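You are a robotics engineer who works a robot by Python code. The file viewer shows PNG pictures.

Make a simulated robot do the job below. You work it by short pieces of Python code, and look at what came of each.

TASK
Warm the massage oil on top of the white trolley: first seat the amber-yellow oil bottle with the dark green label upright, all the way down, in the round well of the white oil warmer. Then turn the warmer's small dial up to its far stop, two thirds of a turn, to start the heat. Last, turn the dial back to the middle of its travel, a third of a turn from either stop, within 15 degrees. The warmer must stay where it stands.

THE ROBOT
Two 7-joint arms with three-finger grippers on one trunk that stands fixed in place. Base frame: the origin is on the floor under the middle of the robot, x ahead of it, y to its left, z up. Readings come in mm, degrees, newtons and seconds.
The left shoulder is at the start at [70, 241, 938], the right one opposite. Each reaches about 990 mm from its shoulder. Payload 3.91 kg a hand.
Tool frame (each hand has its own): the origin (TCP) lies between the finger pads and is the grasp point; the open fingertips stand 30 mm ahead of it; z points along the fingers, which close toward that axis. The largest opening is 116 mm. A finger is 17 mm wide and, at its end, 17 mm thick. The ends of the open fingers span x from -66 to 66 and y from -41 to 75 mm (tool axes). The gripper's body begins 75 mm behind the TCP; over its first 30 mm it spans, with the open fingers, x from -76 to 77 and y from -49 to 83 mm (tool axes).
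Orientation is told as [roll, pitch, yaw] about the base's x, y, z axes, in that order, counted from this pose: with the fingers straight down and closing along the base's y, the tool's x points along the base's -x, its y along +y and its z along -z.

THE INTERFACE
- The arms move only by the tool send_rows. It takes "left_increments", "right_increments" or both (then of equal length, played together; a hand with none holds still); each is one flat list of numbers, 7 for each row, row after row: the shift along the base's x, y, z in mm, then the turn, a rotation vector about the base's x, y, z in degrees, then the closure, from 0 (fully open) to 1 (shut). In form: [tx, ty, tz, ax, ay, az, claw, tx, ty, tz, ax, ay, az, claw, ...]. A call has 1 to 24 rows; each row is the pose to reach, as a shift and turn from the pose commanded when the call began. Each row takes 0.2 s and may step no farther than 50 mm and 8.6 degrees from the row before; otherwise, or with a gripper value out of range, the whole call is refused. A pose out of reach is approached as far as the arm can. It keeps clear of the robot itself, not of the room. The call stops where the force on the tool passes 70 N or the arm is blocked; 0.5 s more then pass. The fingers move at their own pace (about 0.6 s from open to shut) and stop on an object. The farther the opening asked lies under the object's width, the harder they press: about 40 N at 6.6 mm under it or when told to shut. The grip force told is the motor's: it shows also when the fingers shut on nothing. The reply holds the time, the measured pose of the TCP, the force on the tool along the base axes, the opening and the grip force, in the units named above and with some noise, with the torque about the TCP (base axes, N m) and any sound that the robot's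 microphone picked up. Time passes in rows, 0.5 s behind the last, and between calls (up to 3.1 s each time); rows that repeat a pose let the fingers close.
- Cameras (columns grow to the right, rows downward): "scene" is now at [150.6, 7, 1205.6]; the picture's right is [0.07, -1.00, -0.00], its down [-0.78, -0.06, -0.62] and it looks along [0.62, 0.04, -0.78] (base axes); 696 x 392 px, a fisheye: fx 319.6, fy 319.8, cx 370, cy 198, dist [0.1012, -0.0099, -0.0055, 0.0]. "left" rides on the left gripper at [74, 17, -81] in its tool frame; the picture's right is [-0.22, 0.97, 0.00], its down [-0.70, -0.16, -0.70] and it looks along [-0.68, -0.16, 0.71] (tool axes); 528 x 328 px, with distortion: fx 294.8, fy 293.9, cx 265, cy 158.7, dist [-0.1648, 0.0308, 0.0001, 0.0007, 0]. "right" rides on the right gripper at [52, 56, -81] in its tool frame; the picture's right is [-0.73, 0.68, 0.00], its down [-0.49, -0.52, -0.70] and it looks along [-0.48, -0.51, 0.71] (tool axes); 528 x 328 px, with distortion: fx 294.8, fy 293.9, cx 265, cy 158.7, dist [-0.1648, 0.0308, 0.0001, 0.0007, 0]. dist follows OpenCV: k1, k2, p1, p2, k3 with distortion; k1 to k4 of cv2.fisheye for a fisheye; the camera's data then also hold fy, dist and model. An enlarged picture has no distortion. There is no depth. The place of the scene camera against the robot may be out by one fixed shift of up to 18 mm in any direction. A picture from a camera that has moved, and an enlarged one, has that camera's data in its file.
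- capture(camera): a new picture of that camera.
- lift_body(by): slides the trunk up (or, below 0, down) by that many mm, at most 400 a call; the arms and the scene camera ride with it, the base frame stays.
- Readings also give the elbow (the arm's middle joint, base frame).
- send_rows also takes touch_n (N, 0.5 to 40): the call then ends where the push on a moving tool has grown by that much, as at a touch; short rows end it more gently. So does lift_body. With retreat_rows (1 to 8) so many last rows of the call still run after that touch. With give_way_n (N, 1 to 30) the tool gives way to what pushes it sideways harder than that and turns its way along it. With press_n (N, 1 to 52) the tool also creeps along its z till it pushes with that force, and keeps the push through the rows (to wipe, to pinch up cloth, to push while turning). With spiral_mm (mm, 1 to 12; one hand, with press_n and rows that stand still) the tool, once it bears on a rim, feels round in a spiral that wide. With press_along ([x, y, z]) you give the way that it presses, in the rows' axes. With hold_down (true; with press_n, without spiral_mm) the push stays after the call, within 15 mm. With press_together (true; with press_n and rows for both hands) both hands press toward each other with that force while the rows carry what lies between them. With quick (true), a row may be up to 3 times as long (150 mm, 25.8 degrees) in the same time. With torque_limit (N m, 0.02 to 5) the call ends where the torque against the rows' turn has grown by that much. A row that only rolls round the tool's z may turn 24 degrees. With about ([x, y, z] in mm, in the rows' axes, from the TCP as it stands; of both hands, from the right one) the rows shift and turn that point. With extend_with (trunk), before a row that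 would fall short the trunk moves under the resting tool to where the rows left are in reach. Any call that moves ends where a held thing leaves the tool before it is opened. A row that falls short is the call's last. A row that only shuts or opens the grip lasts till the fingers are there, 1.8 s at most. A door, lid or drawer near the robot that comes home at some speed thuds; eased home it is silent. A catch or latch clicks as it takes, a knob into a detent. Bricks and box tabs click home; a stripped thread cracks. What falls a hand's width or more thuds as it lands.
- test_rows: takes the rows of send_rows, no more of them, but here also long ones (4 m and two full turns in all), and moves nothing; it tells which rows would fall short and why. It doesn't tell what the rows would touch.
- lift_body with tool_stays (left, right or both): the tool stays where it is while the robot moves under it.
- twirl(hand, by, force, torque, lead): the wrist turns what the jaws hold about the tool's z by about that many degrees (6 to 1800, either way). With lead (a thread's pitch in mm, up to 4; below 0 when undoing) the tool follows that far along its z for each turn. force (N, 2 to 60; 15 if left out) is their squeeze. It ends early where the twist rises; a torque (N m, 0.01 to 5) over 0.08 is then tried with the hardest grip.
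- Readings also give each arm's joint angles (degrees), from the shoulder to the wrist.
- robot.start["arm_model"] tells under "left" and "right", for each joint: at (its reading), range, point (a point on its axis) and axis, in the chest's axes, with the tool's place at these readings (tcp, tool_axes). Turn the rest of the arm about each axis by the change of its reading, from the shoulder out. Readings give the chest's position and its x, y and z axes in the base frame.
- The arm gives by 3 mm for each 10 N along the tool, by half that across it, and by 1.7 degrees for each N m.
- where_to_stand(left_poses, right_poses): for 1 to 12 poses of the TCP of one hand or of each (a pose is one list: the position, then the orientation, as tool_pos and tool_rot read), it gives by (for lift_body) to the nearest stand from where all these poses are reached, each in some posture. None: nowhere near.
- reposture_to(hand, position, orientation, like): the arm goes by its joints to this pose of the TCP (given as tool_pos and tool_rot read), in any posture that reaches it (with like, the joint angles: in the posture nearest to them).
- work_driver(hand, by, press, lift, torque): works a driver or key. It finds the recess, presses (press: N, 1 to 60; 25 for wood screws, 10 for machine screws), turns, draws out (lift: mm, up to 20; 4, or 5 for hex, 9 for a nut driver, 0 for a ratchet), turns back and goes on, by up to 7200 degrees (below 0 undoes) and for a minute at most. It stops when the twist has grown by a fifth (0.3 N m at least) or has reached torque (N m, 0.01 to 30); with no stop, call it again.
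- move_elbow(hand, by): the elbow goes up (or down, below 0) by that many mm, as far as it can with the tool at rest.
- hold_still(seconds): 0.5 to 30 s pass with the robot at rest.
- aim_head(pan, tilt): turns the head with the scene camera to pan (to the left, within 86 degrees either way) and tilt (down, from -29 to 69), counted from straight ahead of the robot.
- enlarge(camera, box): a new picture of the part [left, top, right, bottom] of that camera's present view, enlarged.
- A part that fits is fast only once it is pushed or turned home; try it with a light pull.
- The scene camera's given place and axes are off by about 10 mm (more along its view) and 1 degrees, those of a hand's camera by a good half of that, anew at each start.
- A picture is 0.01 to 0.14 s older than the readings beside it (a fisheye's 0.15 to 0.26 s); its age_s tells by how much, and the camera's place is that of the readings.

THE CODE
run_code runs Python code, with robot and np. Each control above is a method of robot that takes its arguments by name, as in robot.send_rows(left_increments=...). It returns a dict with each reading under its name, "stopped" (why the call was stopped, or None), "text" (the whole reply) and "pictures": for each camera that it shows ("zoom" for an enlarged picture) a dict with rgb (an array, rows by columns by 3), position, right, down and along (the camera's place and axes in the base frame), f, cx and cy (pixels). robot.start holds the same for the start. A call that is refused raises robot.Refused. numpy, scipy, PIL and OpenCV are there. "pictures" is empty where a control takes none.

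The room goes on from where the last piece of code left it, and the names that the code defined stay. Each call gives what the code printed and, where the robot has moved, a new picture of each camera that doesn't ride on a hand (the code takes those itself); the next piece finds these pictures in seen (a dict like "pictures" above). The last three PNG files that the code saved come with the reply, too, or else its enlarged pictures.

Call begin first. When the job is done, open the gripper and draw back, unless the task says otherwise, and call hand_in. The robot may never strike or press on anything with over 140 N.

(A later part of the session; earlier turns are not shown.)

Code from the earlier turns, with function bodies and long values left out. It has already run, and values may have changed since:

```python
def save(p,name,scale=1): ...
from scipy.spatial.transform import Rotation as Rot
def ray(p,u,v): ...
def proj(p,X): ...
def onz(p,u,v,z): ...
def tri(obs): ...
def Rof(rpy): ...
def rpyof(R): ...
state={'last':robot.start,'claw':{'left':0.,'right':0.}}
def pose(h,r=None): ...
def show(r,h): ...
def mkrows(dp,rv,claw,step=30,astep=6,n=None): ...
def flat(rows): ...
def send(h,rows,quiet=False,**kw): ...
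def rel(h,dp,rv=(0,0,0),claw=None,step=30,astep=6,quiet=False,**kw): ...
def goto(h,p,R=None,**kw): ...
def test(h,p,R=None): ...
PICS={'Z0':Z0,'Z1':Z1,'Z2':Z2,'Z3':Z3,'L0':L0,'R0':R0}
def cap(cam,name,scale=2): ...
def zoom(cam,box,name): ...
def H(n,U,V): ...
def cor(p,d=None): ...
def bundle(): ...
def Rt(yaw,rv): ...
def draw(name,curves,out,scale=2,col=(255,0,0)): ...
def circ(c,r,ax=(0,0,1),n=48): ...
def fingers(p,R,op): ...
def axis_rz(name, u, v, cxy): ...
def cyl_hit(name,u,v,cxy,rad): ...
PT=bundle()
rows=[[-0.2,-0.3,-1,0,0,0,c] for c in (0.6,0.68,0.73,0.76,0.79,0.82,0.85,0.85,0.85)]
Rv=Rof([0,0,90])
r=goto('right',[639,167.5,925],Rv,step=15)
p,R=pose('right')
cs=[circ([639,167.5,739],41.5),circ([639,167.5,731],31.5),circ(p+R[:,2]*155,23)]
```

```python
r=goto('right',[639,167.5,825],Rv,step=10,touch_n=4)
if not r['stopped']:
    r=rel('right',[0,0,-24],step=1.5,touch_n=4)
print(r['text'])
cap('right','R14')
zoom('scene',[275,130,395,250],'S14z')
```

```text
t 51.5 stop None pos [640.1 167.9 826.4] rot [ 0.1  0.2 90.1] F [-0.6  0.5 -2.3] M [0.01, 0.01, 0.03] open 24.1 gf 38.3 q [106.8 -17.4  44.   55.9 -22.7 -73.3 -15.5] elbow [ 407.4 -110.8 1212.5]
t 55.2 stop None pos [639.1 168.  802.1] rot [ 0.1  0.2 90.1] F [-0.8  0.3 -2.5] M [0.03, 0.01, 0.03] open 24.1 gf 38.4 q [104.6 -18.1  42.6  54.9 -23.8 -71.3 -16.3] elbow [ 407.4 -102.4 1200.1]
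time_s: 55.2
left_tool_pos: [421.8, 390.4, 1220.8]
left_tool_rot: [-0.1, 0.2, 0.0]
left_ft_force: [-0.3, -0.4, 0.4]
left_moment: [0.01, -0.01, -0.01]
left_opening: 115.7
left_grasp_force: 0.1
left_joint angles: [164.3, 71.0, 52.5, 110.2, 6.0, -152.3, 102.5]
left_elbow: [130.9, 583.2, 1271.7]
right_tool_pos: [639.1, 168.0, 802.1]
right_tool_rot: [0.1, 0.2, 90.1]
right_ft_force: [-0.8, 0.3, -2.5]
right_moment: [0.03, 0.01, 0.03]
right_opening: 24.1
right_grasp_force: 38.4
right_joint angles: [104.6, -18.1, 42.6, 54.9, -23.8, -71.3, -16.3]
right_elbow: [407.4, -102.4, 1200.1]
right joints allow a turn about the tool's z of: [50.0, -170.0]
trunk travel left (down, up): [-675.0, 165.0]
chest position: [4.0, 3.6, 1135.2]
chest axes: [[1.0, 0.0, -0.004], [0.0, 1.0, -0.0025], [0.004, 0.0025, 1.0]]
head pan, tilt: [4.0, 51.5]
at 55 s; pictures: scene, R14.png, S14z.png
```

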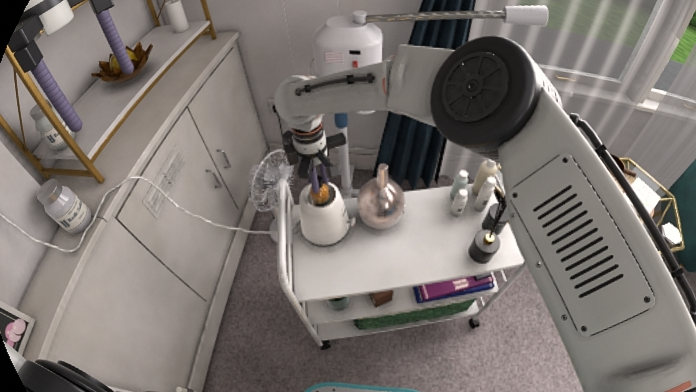

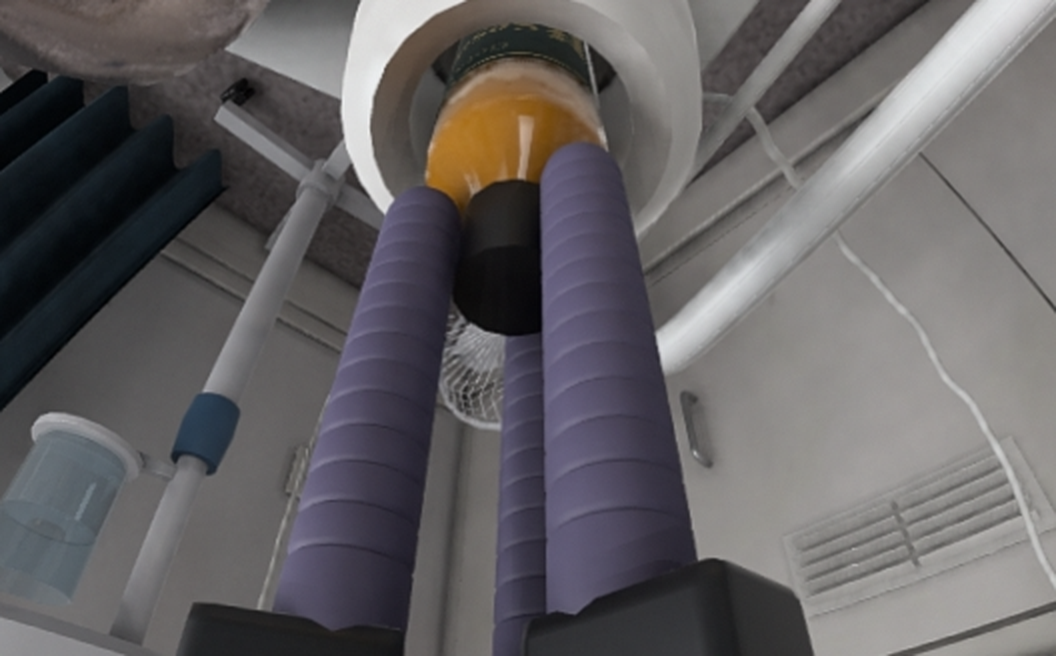

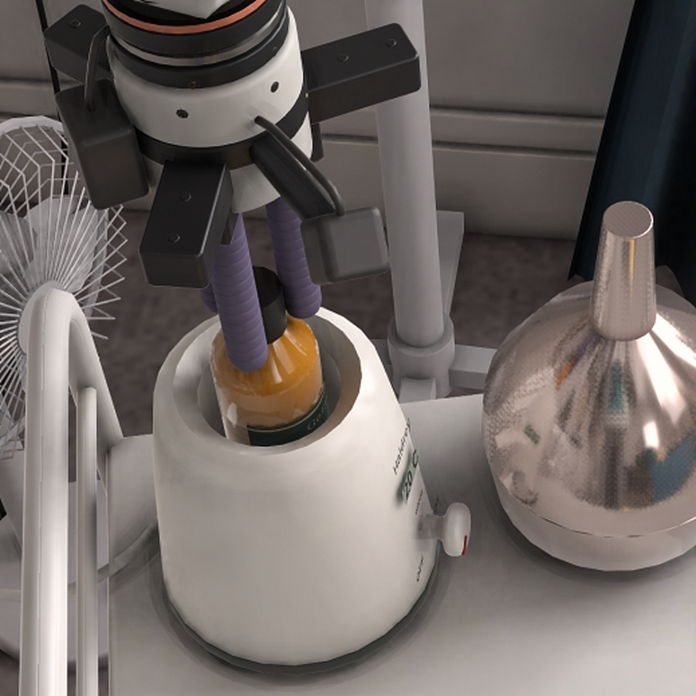

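```python
r=rel('right',[0,0,-24],step=1.2,touch_n=4)
print(r['text'][:200])
r=robot.hold_still(seconds=1);state['last']=r;show(r,'right')
cap('right','R15')
zoom('scene',[275,130,395,250],'S15z')
```

```text
t 59.2 stop stopped in row 18 (right hand): the force on the tool changed by as much as was asked; the commanded pose now lies on the row's line, as far along as the tool got pos [640.4 167.8 785. ] rot [ 0.1  0.2 90.1] F [-0.6  0.  -1.3] M [-0.02, -0.02, 0.05] open 24.1 gf 38.8 q [101.3 -17.2  45.4  53.5 -28.6 -72.4 -14.6] elbow [ 414.3 -112.2 1180.7]
STOPPED time_s: 59.2
left_tool_pos: [421.8, 390.5, 1220.8]
left_tool_rot: [-0.1, 0.2, 0.0]
left_ft_force: [-0.2, -1.2, -0.7]
left_moment: [-0.01, 0.01, 0.0]
left_opening: 115.7
left_grasp_force: 0.0
left_joint angles: [164.6, 70.7, 52.3, 109.9, 6.4, -152.6, 102.5]
left_elbow: [126.0, 582.9, 1270.7]
right_tool_pos: [640.4, 167.8, 785.0]
right_tool_rot: [0.1, 0.2, 90.1]
right_ft_force: [-0.6, 0.0, -1.3]
right_moment: [-0.02, -0.02, 0.05]
right_opening: 24.1
right_grasp_force: 38.8
right_joint angles: [101.3, -17.2, 45.4, 53.5, -28.6, -72.4, -14.6]
right_elbow: [414.3, -112.2, 1180.7]
right joints allow a turn about the tool's z of: [70.0, -170.0]
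trunk travel left (down, up): [-671.0, 169.0]
chest position: [4.4, 3.6, 1133.8]
chest axes: [[1.0, 0.0, -0.0039], [0.0, 1.0, -0.0025], [0.0039, 0.0025, 1.0]]
head pan, tilt: [4.0, 51.5]
stopped in row 18 (right hand): the force on the tool changed by as much as was asked; the commanded pose now lies on the row's line, as far along as the tool got
time_s: 59.2
left_tool_pos: [421.8, 390.5, 1220.8]
left_tool_rot: [-0.1, 0.2, 0.0]
left_ft_force: [-0.2, -1.2, -0.7]
left_moment: [-0.01, 0.01, 0.0]
left_opening: 115.7
left_grasp_force: 0.0
left_join
t 60.2 stop None pos [638.8 167.  784.5] rot [ 0.1  0.2 90.1] F [ 0.2 -1.  -1.7] M [0.04, 0.0, -0.01] open 24.1 gf 38.4 q [101.4 -17.1  45.4  53.9 -28.6 -72.2 -14.6] elbow [ 414.3 -112.2 1180.7]
at 60 s; pictures: scene, R15.png, S15z.png
```

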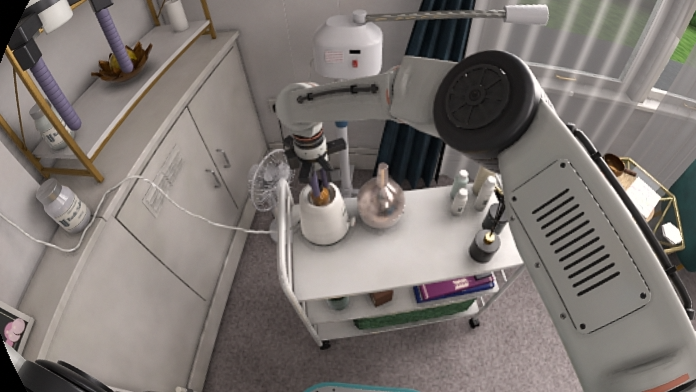

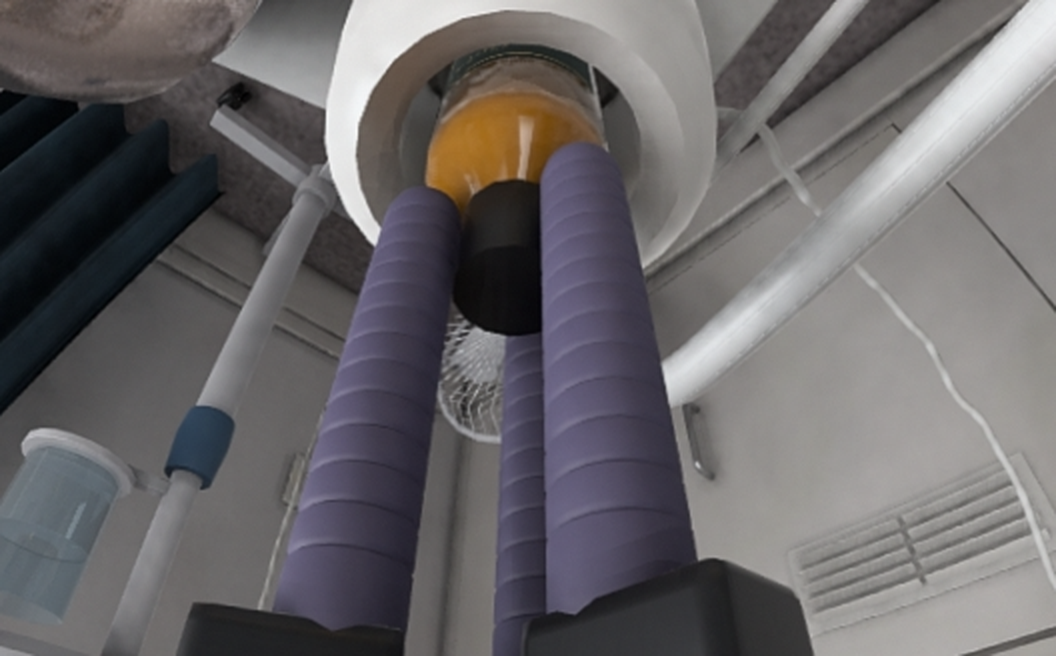

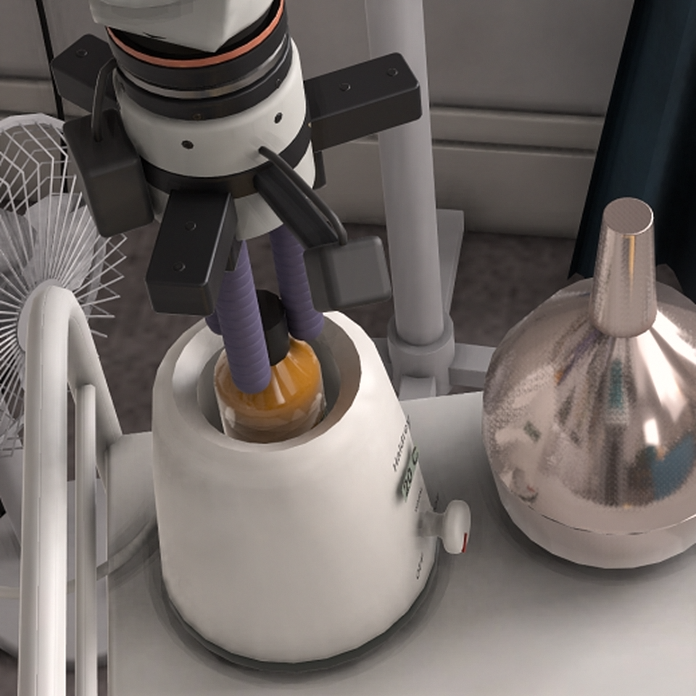

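```python
for i in range(4):
    r=send('right',[[0,0,-0.8,0,0,0,0.85]]*5)
    if r['right_ft_force'][2]>3: break
```

```text
t 61.2 stop None pos [639.  167.  784.4] rot [ 0.1  0.2 90.1] F [0.1 0.4 1. ] M [-0.02, 0.01, 0.01] open 24.1 gf 38.2 q [101.3 -17.1  45.4  53.7 -28.5 -72.3 -14.6] elbow [ 414.3 -112.2 1180.7]
t 62.3 stop None pos [639.1 167.1 784.4] rot [ 0.1  0.2 90.1] F [-1.5  0.1  3.5] M [-0.04, 0.03, -0.03] open 24.1 gf 39.2 q [101.2 -17.2  45.3  53.5 -28.4 -72.5 -14.7] elbow [ 415.8 -111.  1180.7]
at 62 s; pictures: scene
```

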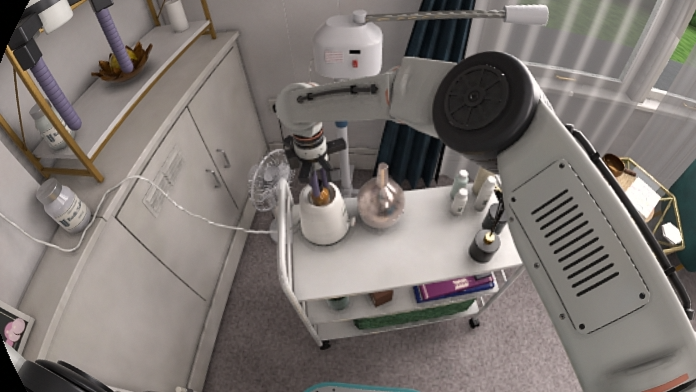

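```python
r=send('right',[[0,0,0.9,0,0,0,c] for c in (0.85,0.8,0.76,0.7,0.62,0.55,0.55)])
r=rel('right',[0,0,80],step=15)
cap('right','R16')
r=goto('right',[540,60,880],Rof([0,0,100]))
cap('right','R17')
zoom('scene',[275,130,395,250],'S17z')
```

```text
t 64.4 stop None pos [639.8 168.2 784.8] rot [ 0.2  0.1 90.2] F [-0.2 -0.1 -0.4] M [-0.02, 0.0, 0.0] open 52.0 gf 0.2 q [101.2 -17.2  45.3  53.4 -28.3 -72.5 -14.8] elbow [ 415.8 -111.  1180.7]
t 66.0 stop None pos [638.6 167.2 865.5] rot [ 0.1  0.1 90.2] F [-1.4  0.   0.6] M [-0.01, 0.01, 0.01] open 52.0 gf 0.0 q [109.7 -15.2  48.   57.5 -22.9 -77.5 -13.2] elbow [ 406.1 -122.6 1234.2]
t 67.5 stop None pos [539.9  59.1 878.5] rot [-0.2 -0.1 99.6] F [ 0.2  0.5 -0.2] M [-0.01, -0.02, -0.01] open 52.0 gf 0.1 q [124.1   2.5  47.9  96.7 -35.6 -61.9 -15. ] elbow [ 388.6 -233.2 1323.7]
at 67 s; pictures: scene, R16.png, R17.png, S17z.png
```

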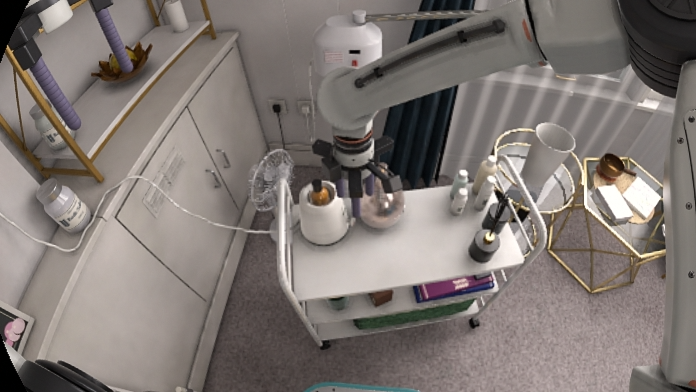

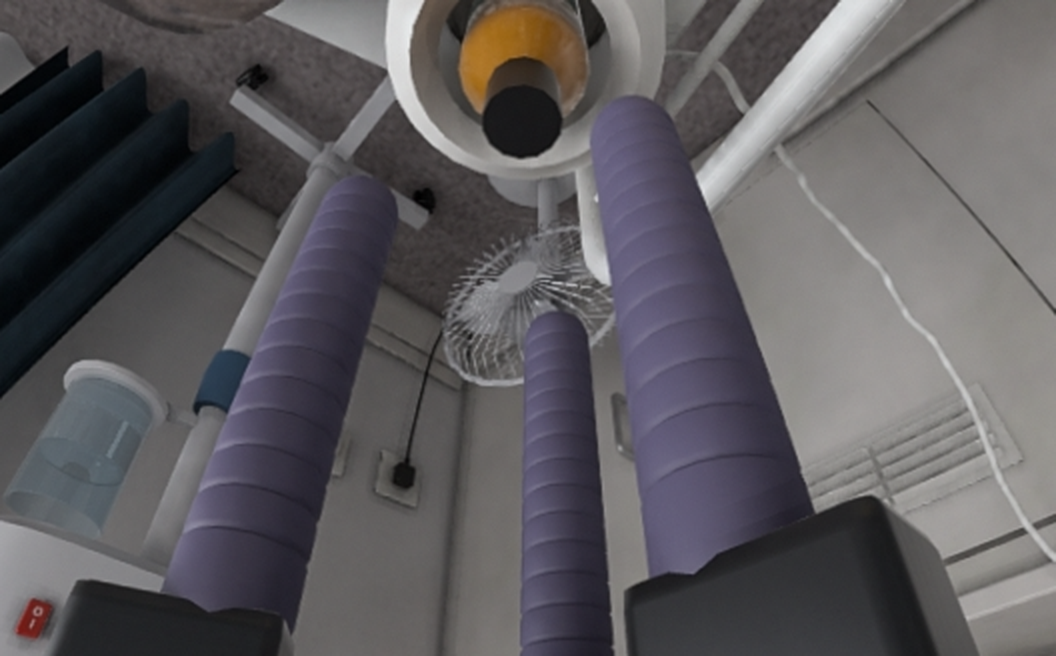

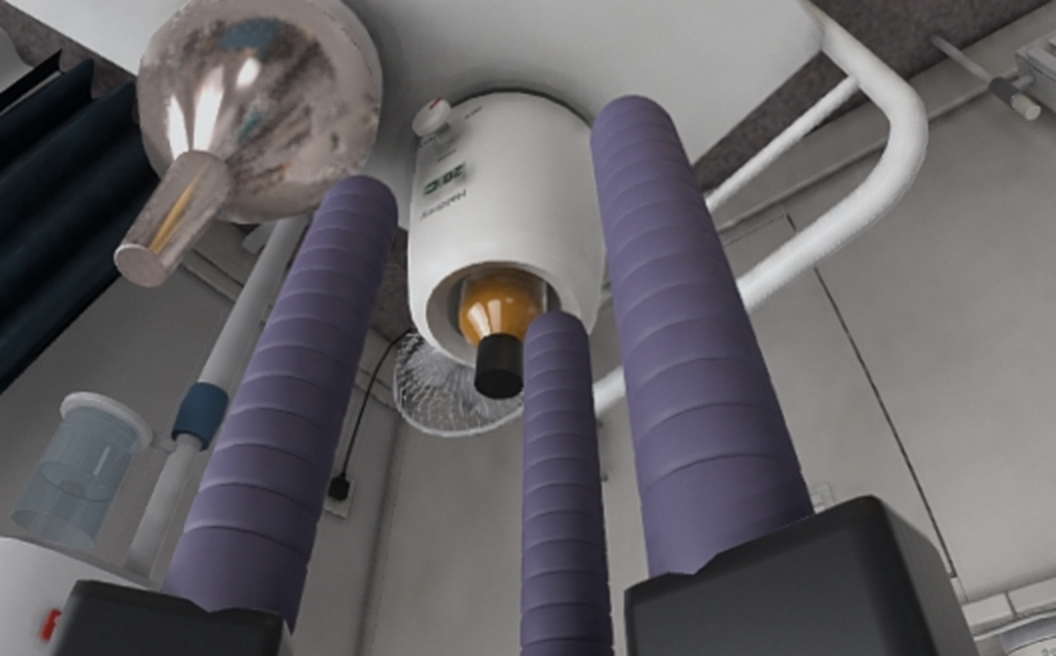

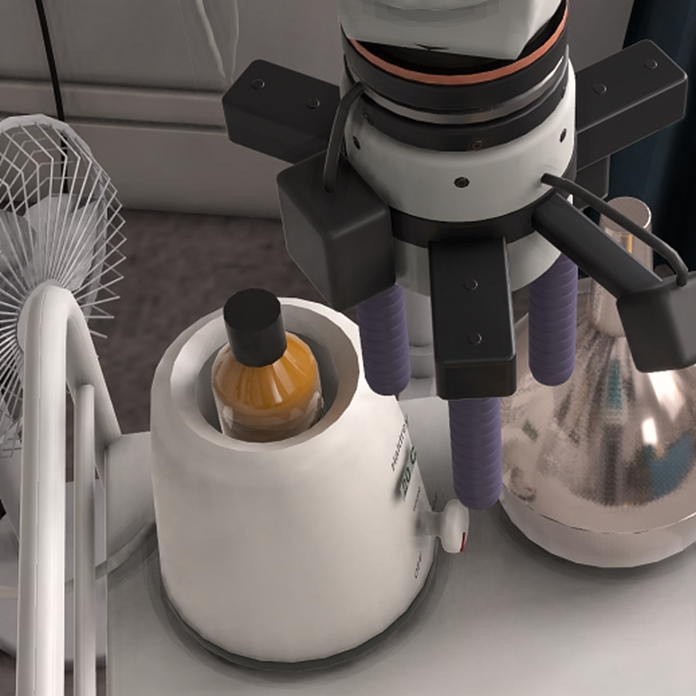

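```python
def boxpts(ang,r0,r1,w,z0,z1,n=6,edges=True):
    a=np.radians(ang);er=np.array([np.cos(a),np.sin(a),0]);et=np.array([-np.sin(a),np.cos(a),0]);ez=np.array([0,0,1.])
    P=[]
    for i,r_ in enumerate(np.linspace(r0,r1,n)):
        for j,t in enumerate(np.linspace(-w/2,w/2,n)):
            for k,z in enumerate(np.linspace(z0,z1,n)):
                e=(i in(0,n-1))+(j in(0,n-1))+(k in(0,n-1))
                if e>=(2 if edges else 1): P.append(r_*er+t*et+z*ez)
    return np.array(P)
def gmodel(op,edges=True):
    parts={}
    rf=op/2+8.5
    for a in (90,210,330):
        parts['rail%d'%a]=boxpts(a,35,83,26,-98,-76,edges=edges)
        parts['car%d'%a]=boxpts(a,rf-11,rf+12,22,-78,-56,n=4,edges=edges)
    parts['cam']=boxpts(47,70,108,30,-110,-70,edges=edges)
    parts['box']=boxpts(150,42,72,36,-122,-75,edges=edges)
    parts['body']=np.vstack([circ([0,0,z],r_,n=30) for z,r_ in((-75,38),(-100,43),(-125,43),(-150,43))])
    parts['wrist']=np.vstack([circ([0,0,z],r_,n=30) for z,r_ in((-175,55),(-200,60),(-225,62),(-260,60))])
    return parts
p,R=pose('right')
draw('S17z',[p+v@R.T for v in gmodel(52).values()],'o1.png',2)
p8,R8=np.array([490.1,-51.2,771.8]),Rof([-16.3,-14.7,102.2])
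draw('S8z',[p8+v@R8.T for v in gmodel(116).values()],'o2.png',2)
```

```text
at 67 s; pictures: o1.png, o2.png
```

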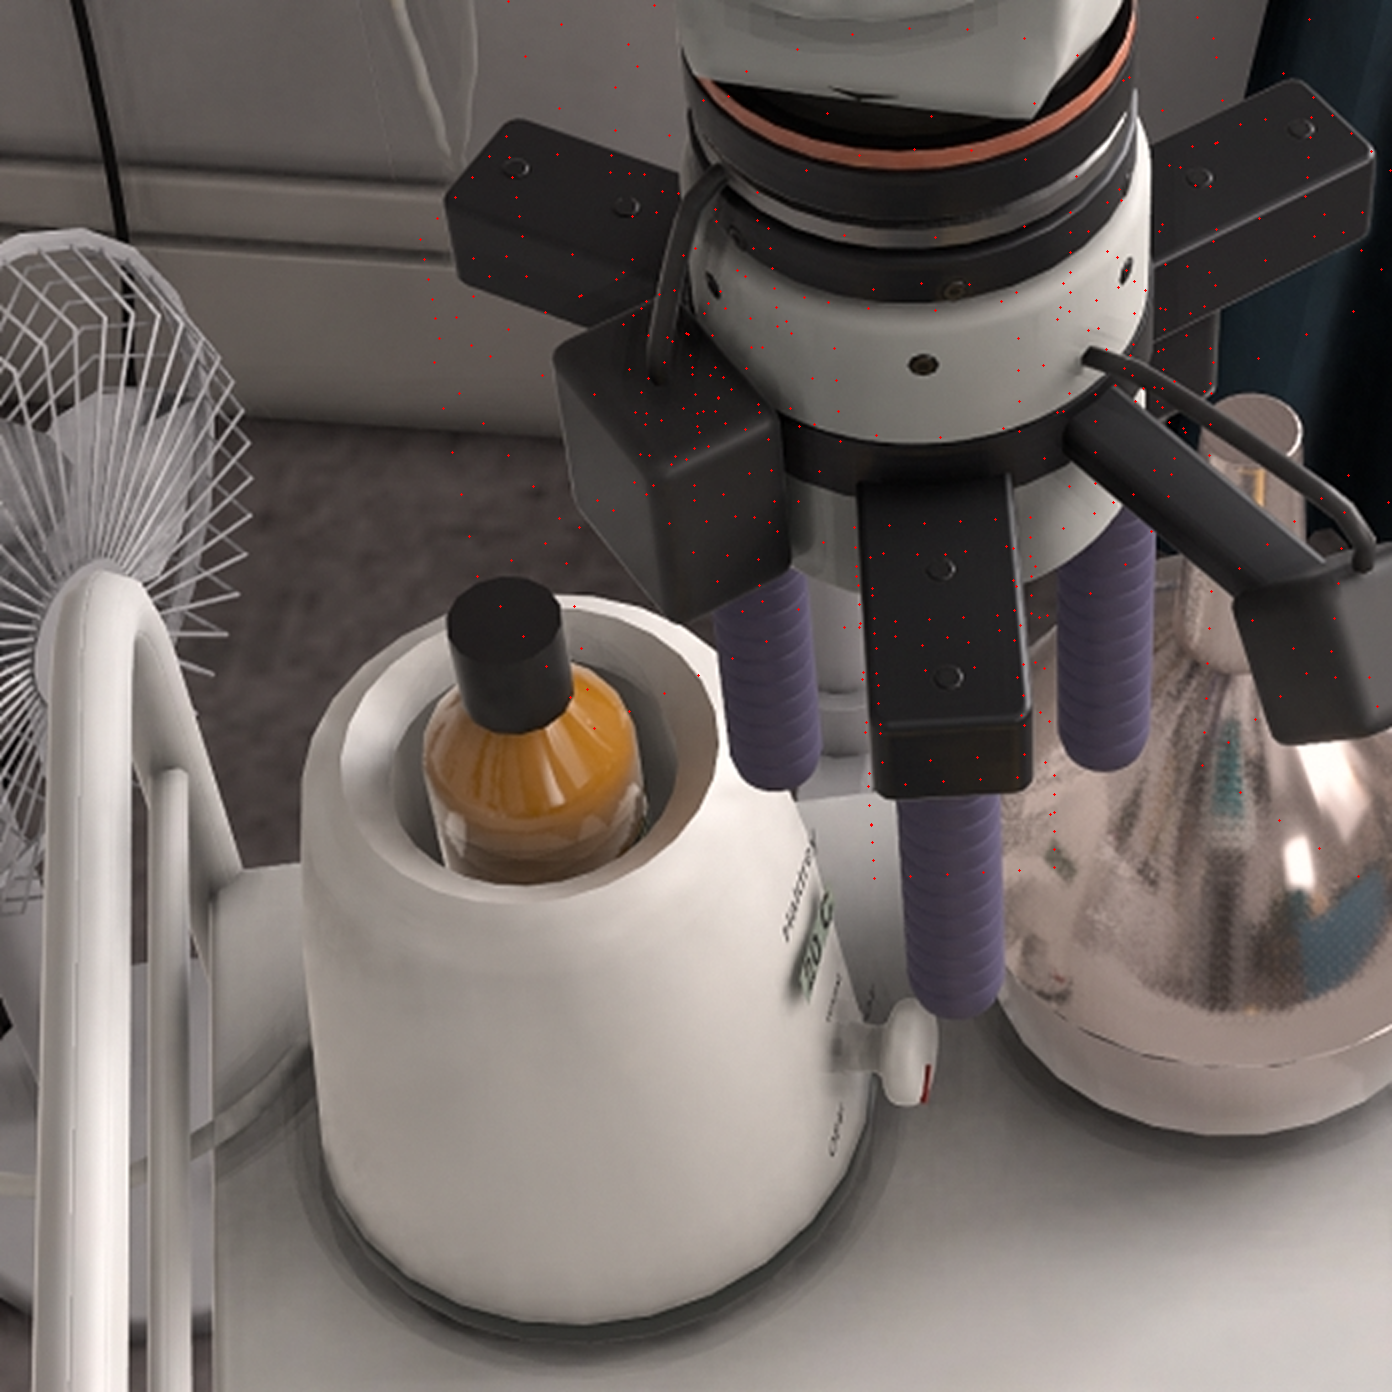

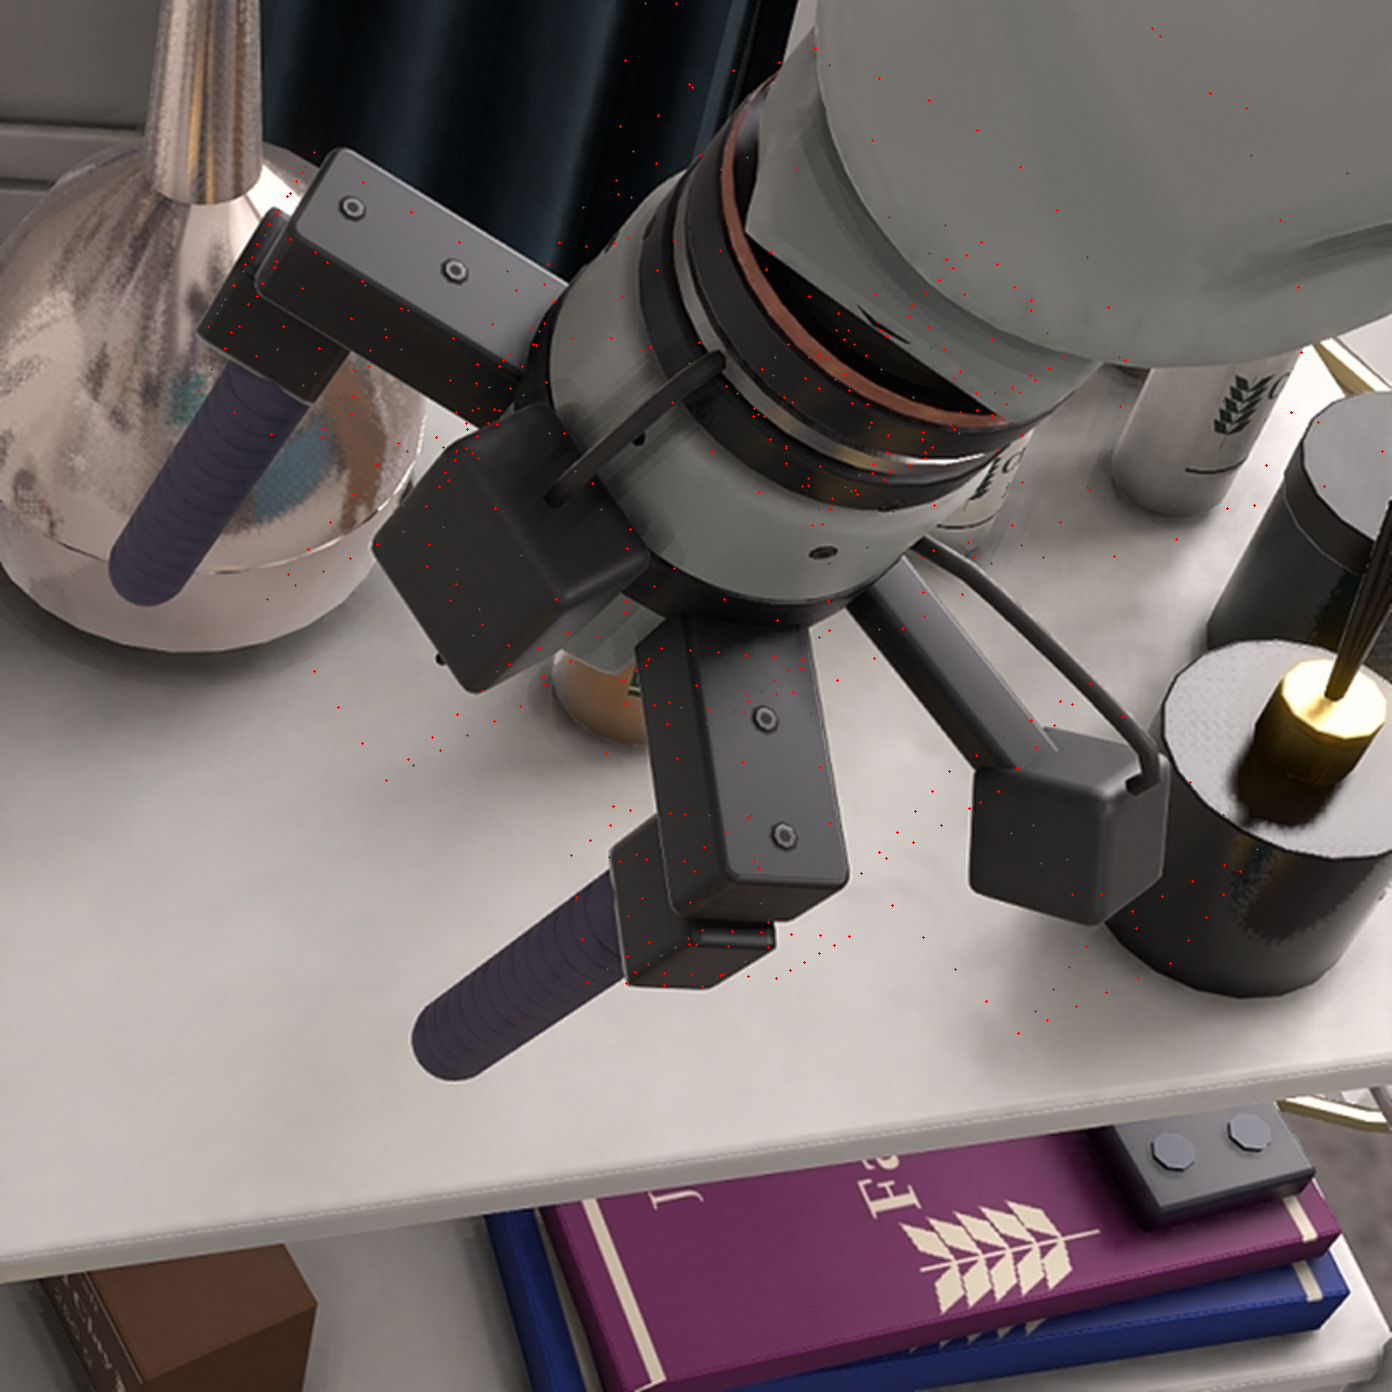

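```python
ZT=590.
Wc=np.array([639,167.5]);Dc=PT['diff'][:2]
def prof_dist(P,c,prof):
    # signed-ish distance from solid of revolution, prof list of (r,z)
    rr=np.linalg.norm(P[:,:2]-c,axis=1);Q=np.stack([rr,P[:,2]],1);prof=np.array(prof,float)
    d=np.full(len(P),1e9)
    for a,b in zip(prof[:-1],prof[1:]):
        t=np.clip(((Q-a)@(b-a))/((b-a)@(b-a)),0,1);d=np.minimum(d,np.linalg.norm(Q-a-t[:,None]*(b-a),axis=1))
    ins=(rr<np.interp(P[:,2],prof[:,1],prof[:,0],left=0,right=0))
    return np.where(ins,-d,d)
PW=[(70,590),(70,602),(65,654),(55,726),(50,737),(42,740),(24,740.1),(24,745),(13,760),(13,782),(0,782.1)]
PD=[(58,590),(66,625),(69,650),(68,668),(63,692),(52,708),(35,722),(16,733),(12,798),(0,798.1)]
def knobpose(K,n,th,ph,zc,dk):
    up=np.array([0,0,1.]);s=np.cross(n,up);s/=np.linalg.norm(s);up=np.cross(s,n)
    if s[0]>0: s=-s
    rad=np.cos(np.radians(ph))*up+np.sin(np.radians(ph))*s
    c,sn=np.cos(np.radians(th)),np.sin(np.radians(th))
    z=-(c*n+sn*rad);y=sn*n-c*rad;x=np.cross(y,z);R=np.stack([x,y,z],1)
    rf=(dk+17)/np.sqrt(3)
    return K-R@np.array([0,-rf/2,zc]),R
def clear(p,R,op,verbose=False):
    parts={k:(v,0) for k,v in gmodel(op,edges=False).items()}
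    for a in (90,210,330):
        c=np.array([np.cos(np.radians(a)),np.sin(np.radians(a)),0])*(op/2+8.5)
        parts['f%d'%a]=(np.array([c+[0,0,z] for z in np.linspace(21.5,-60,25)]),8.5)
    out={}
    for k,(v,rad) in parts.items():
        P=p+v@R.T
        edge=np.interp(P[:,1],[-420,200],[565,405])
        dt=np.where(P[:,0]>edge,P[:,2]-ZT,np.hypot(np.maximum(P[:,2]-ZT,0),edge-P[:,0]))
        for nm,d in (('table',dt),('warm',prof_dist(P,Wc,PW)),('diff',prof_dist(P,Dc,PD))):
            m=d.min()-rad
            if nm not in out or m<out[nm][0]: out[nm]=(round(float(m)),k)
    return out
K=np.array([630,85.,641]);n=np.array([*(K[:2]-Wc),0]);n/=np.linalg.norm(n);print(n*100)
for th in (90,80,70,60):
    for ph in (-15,0,15,30,45,60,70):
        p,R=knobpose(K,n,th,ph,13,25)
        print(th,ph,clear(p,R,42))
```

```text
[-10.8 -99.4   0. ]
90 -15 {'table': (28, 'f330'), 'warm': (5, 'body'), 'diff': (-30, 'cam')}
90 0 {'table': (34, 'f90'), 'warm': (3, 'body'), 'diff': (-16, 'cam')}
90 15 {'table': (28, 'f210'), 'warm': (5, 'body'), 'diff': (0, 'f90')}
90 30 {'table': (22, 'f210'), 'warm': (6, 'f210'), 'diff': (-2, 'f90')}
90 45 {'table': (18, 'f210'), 'warm': (4, 'f210'), 'diff': (-4, 'f90')}
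90 60 {'table': (16, 'f210'), 'warm': (3, 'f210'), 'diff': (-5, 'f90')}
90 70 {'table': (8, 'rail210'), 'warm': (3, 'f210'), 'diff': (-6, 'f90')}
80 -15 {'table': (27, 'f90'), 'warm': (6, 'f330'), 'diff': (-39, 'cam')}
80 0 {'table': (27, 'f90'), 'warm': (7, 'f210'), 'diff': (-21, 'cam')}
80 15 {'table': (27, 'f90'), 'warm': (6, 'f210'), 'diff': (0, 'f90')}
80 30 {'table': (23, 'f210'), 'warm': (4, 'f210'), 'diff': (-4, 'f90')}
80 45 {'table': (19, 'f210'), 'warm': (3, 'f210'), 'diff': (-7, 'f90')}
80 60 {'table': (16, 'f210'), 'warm': (2, 'f210'), 'diff': (-10, 'f90')}
80 70 {'table': (8, 'rail210'), 'warm': (2, 'f210'), 'diff': (-11, 'f90')}
70 -15 {'table': (21, 'f90'), 'warm': (5, 'f330'), 'diff': (-44, 'cam')}
70 0 {'table': (20, 'f90'), 'warm': (6, 'f210'), 'diff': (-28, 'cam')}
70 15 {'table': (21, 'f90'), 'warm': (5, 'f210'), 'diff': (-10, 'cam')}
70 30 {'table': (23, 'f90'), 'warm': (3, 'f210'), 'diff': (-5, 'f90')}
70 45 {'table': (19, 'f210'), 'warm': (2, 'f210'), 'diff': (-9, 'f90')}
70 60 {'table': (17, 'f210'), 'warm': (1, 'f210'), 'diff': (-13, 'f90')}
70 70 {'table': (8, 'rail210'), 'warm': (0, 'f210'), 'diff': (-15, 'f90')}
60 -15 {'table': (15, 'f90'), 'warm': (4, 'f330'), 'diff': (-45, 'cam')}
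60 0 {'table': (14, 'f90'), 'warm': (5, 'f210'), 'diff': (-34, 'cam')}
60 15 {'table': (15, 'f90'), 'warm': (4, 'f210'), 'diff': (-19, 'cam')}
60 30 {'table': (18, 'f90'), 'warm': (2, 'f210'), 'diff': (-4, 'f90')}
60 45 {'table': (20, 'f210'), 'warm': (1, 'f210'), 'diff': (-10, 'f90')}
60 60 {'table': (17, 'f210'), 'warm': (0, 'f210'), 'diff': (-15, 'f90')}
60 70 {'table': (4, 'box'), 'warm': (-1, 'f210'), 'diff': (-17, 'f90')}
at 67 s; pictures: none, as the robot has not moved
```

```python
p,R=knobpose(K,n,85,45,13,25)
p1=p-R[:,2]*80
print(p1,rpyof(R),clear(p1,R,52))
pm=np.array([520,50,850.])
test('right',pm,R)
def pathclear(p1,R1,op,N=12):
    p0,R0_=pose('right');rv=Rot.from_matrix(R1@R0_.T).as_rotvec();best={}
    for t in np.linspace(0,1,N):
        c=clear(p0+(p1-p0)*t,Rot.from_rotvec(rv*t).as_matrix()@R0_,op)
        for k in c:
            if k not in best or c[k][0]<best[k][0]: best[k]=c[k]
    return best
print(pathclear(pm,R,52))
for ph in (10,30,50,70):
    pp,RR=knobpose(K,n,95,ph,20,25);test('right',pp,RR)
```

```text
[563.4  72.  705.8] [ -5.   45.  173.8] {'table': (72, 'f210'), 'warm': (24, 'f330'), 'diff': (48, 'f90')}
every row is in reach
{'table': (216, 'f210'), 'warm': (119, 'f210'), 'diff': (124, 'f330')}
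every row is in reach
every row is in reach
every row is in reach
every row is in reach
at 67 s; pictures: scene
```

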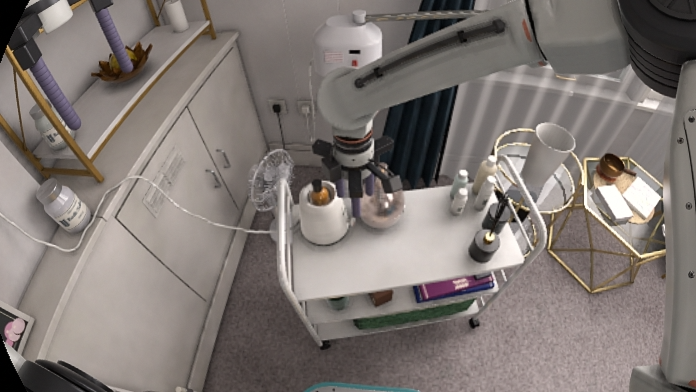

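```python
p,R=knobpose(K,n,85,45,13,25)
r=goto('right',pm,R,claw=0.62)
print(pathclear(p1,R,44))
cap('right','R18')
```

```text
t 70.9 stop None pos [521.1  51.2 850.1] rot [ -4.9  44.9 173.8] F [0.5 0.8 0.2] M [-0.02, -0.03, 0.0] open 44.1 gf 0.1 q [ 130.3  -10.9   42.5  121.8 -106.6  -64.3  -12.2] elbow [ 358.6 -151.6 1348.2]
{'table': (74, 'f210'), 'warm': (26, 'f330'), 'diff': (49, 'f90')}
at 71 s; pictures: scene, R18.png
```

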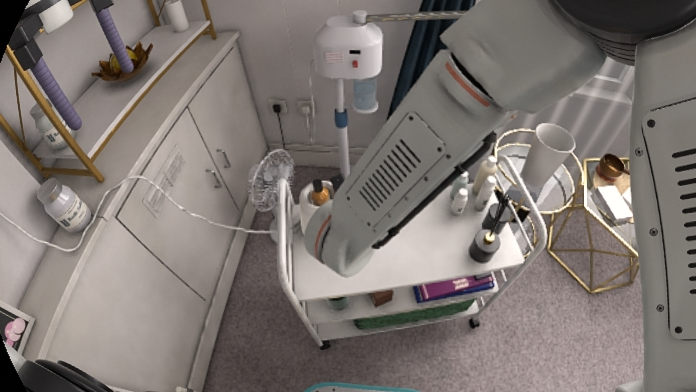

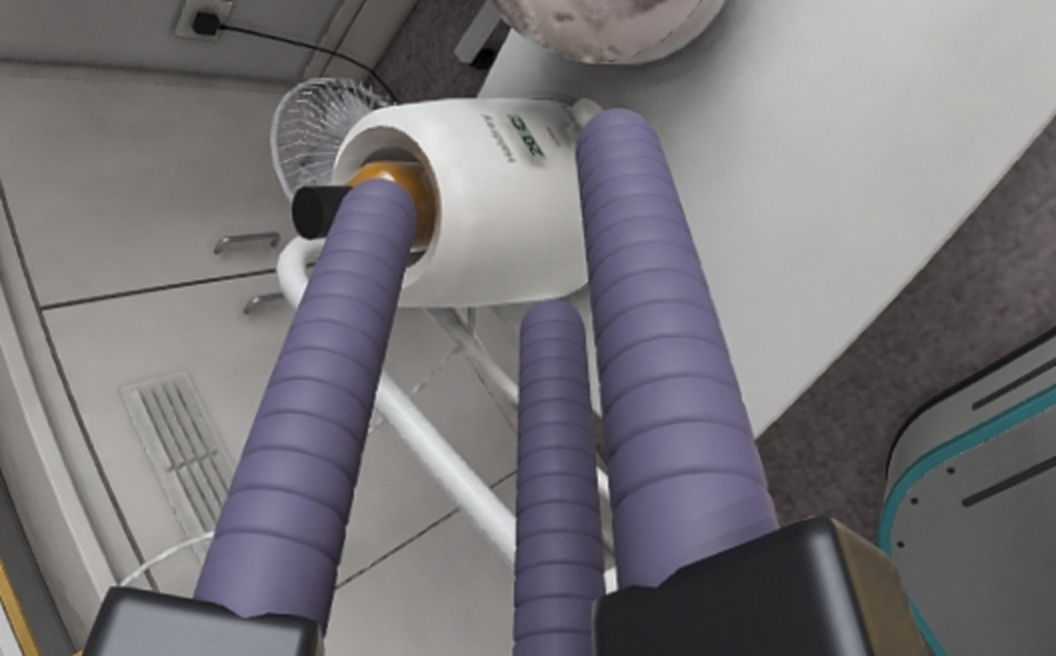

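```python
r=goto('right',[545,65,740],R,step=25)
r=goto('right',p1,R,step=15,touch_n=5)
cap('right','R19')
def zk(name,half=40,X=None):
    p=robot.capture(camera='right')['pictures']['right'];p['cam']='right'
    kp=proj(cor(p),K if X is None else X)[0]
    return zoom('right',[kp[0]-half*1.6,max(0,kp[1]-half),kp[0]+half*1.6,max(0,kp[1]-half)+2*half],name)
zk('R19z');save(PICS['R19z'],'R19z.png',2)
```

```text
t 72.5 stop None pos [544.4  63.8 740.6] rot [ -4.7  45.2 173.8] F [ 0.4 -0.3 -0.2] M [-0.01, 0.02, 0.02] open 44.1 gf 0.1 q [ 109.2  -11.6   37.8  109.1 -115.5  -72.4  -10.1] elbow [ 415.9 -148.2 1227.5]
t 74.6 stop None pos [562.4  72.9 704.9] rot [ -4.7  45.2 173.8] F [-0.6  0.2  0.2] M [0.01, 0.0, 0.01] open 44.1 gf 0.1 q [ 102.   -10.2   37.9  102.5 -118.3  -73.1  -13.6] elbow [ 430.1 -155.4 1183.4]
at 75 s; pictures: scene, R19.png, R19z.png
```

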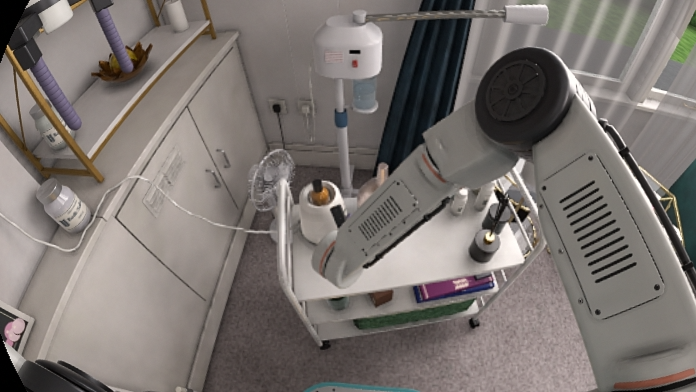

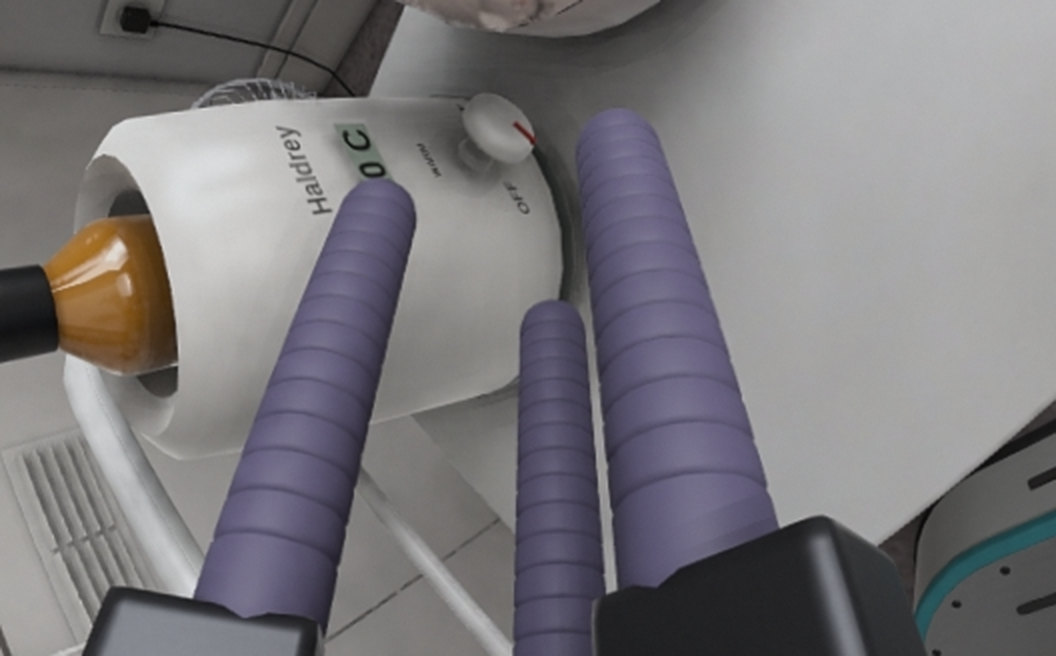

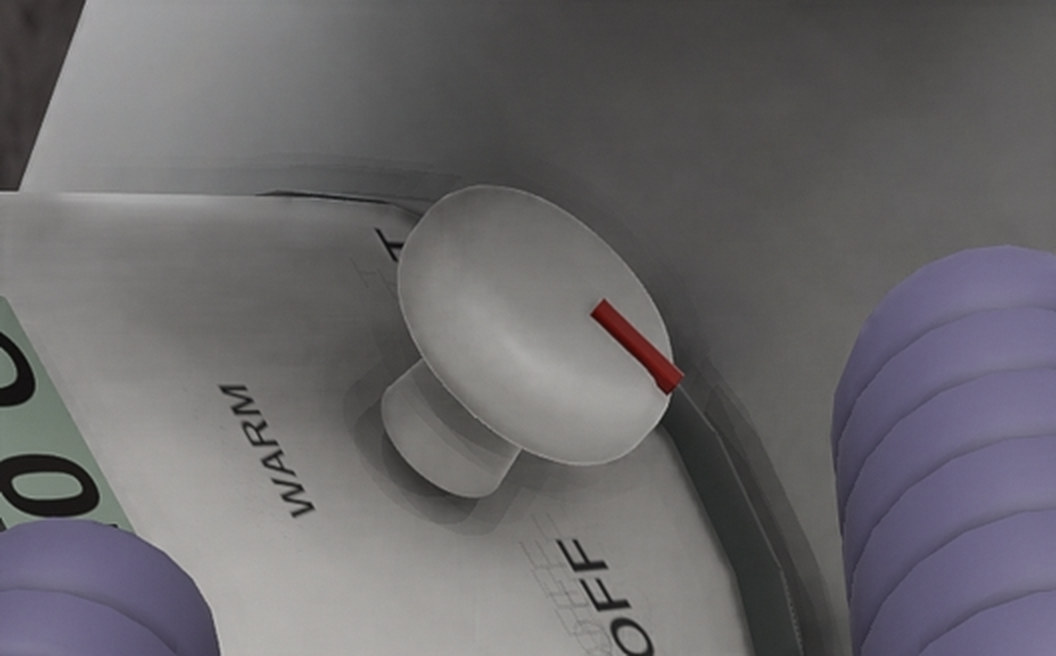

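```python
for nm,th,ph,so in (('R20z',80,68,55),('R21z',85,22,60)):
    p,R=knobpose(K,n,th,ph,13,25);pp=p-R[:,2]*so
    c=pathclear(pp,R,44);print(c)
    if min(v[0] for v in c.values())<12: print('skip');continue
    r=goto('right',pp,R,step=12,astep=4,touch_n=5)
    zk(nm);save(PICS[nm],nm+'.png',2)
```

```text
{'table': (33, 'rail210'), 'warm': (24, 'f330'), 'diff': (33, 'f90')}
t 76.7 stop None pos [569.4  68.  666.4] rot [-10.3  67.8 173.8] F [-0.1  0.1  0.4] M [0.0, 0.0, -0.01] open 44.1 gf 0.0 q [  86.8  -12.9   30.3   95.4 -133.1 -100.3    5.7] elbow [ 425.7 -141.9 1082.3]
{'table': (34, 'rail210'), 'warm': (17, 'f330'), 'diff': (20, 'f90')}
t 79.8 stop None pos [602.3  70.6 706.7] rot [ -4.7  21.9 173.9] F [-0.1  0.1 -0.2] M [0.0, -0.01, 0.06] open 44.1 gf 0.1 q [105.1  -3.9  40.4  91.7 -92.2 -45.8 -56.6] elbow [ 432.1 -195.7 1203. ]
at 80 s; pictures: scene, R20z.png, R21z.png
```

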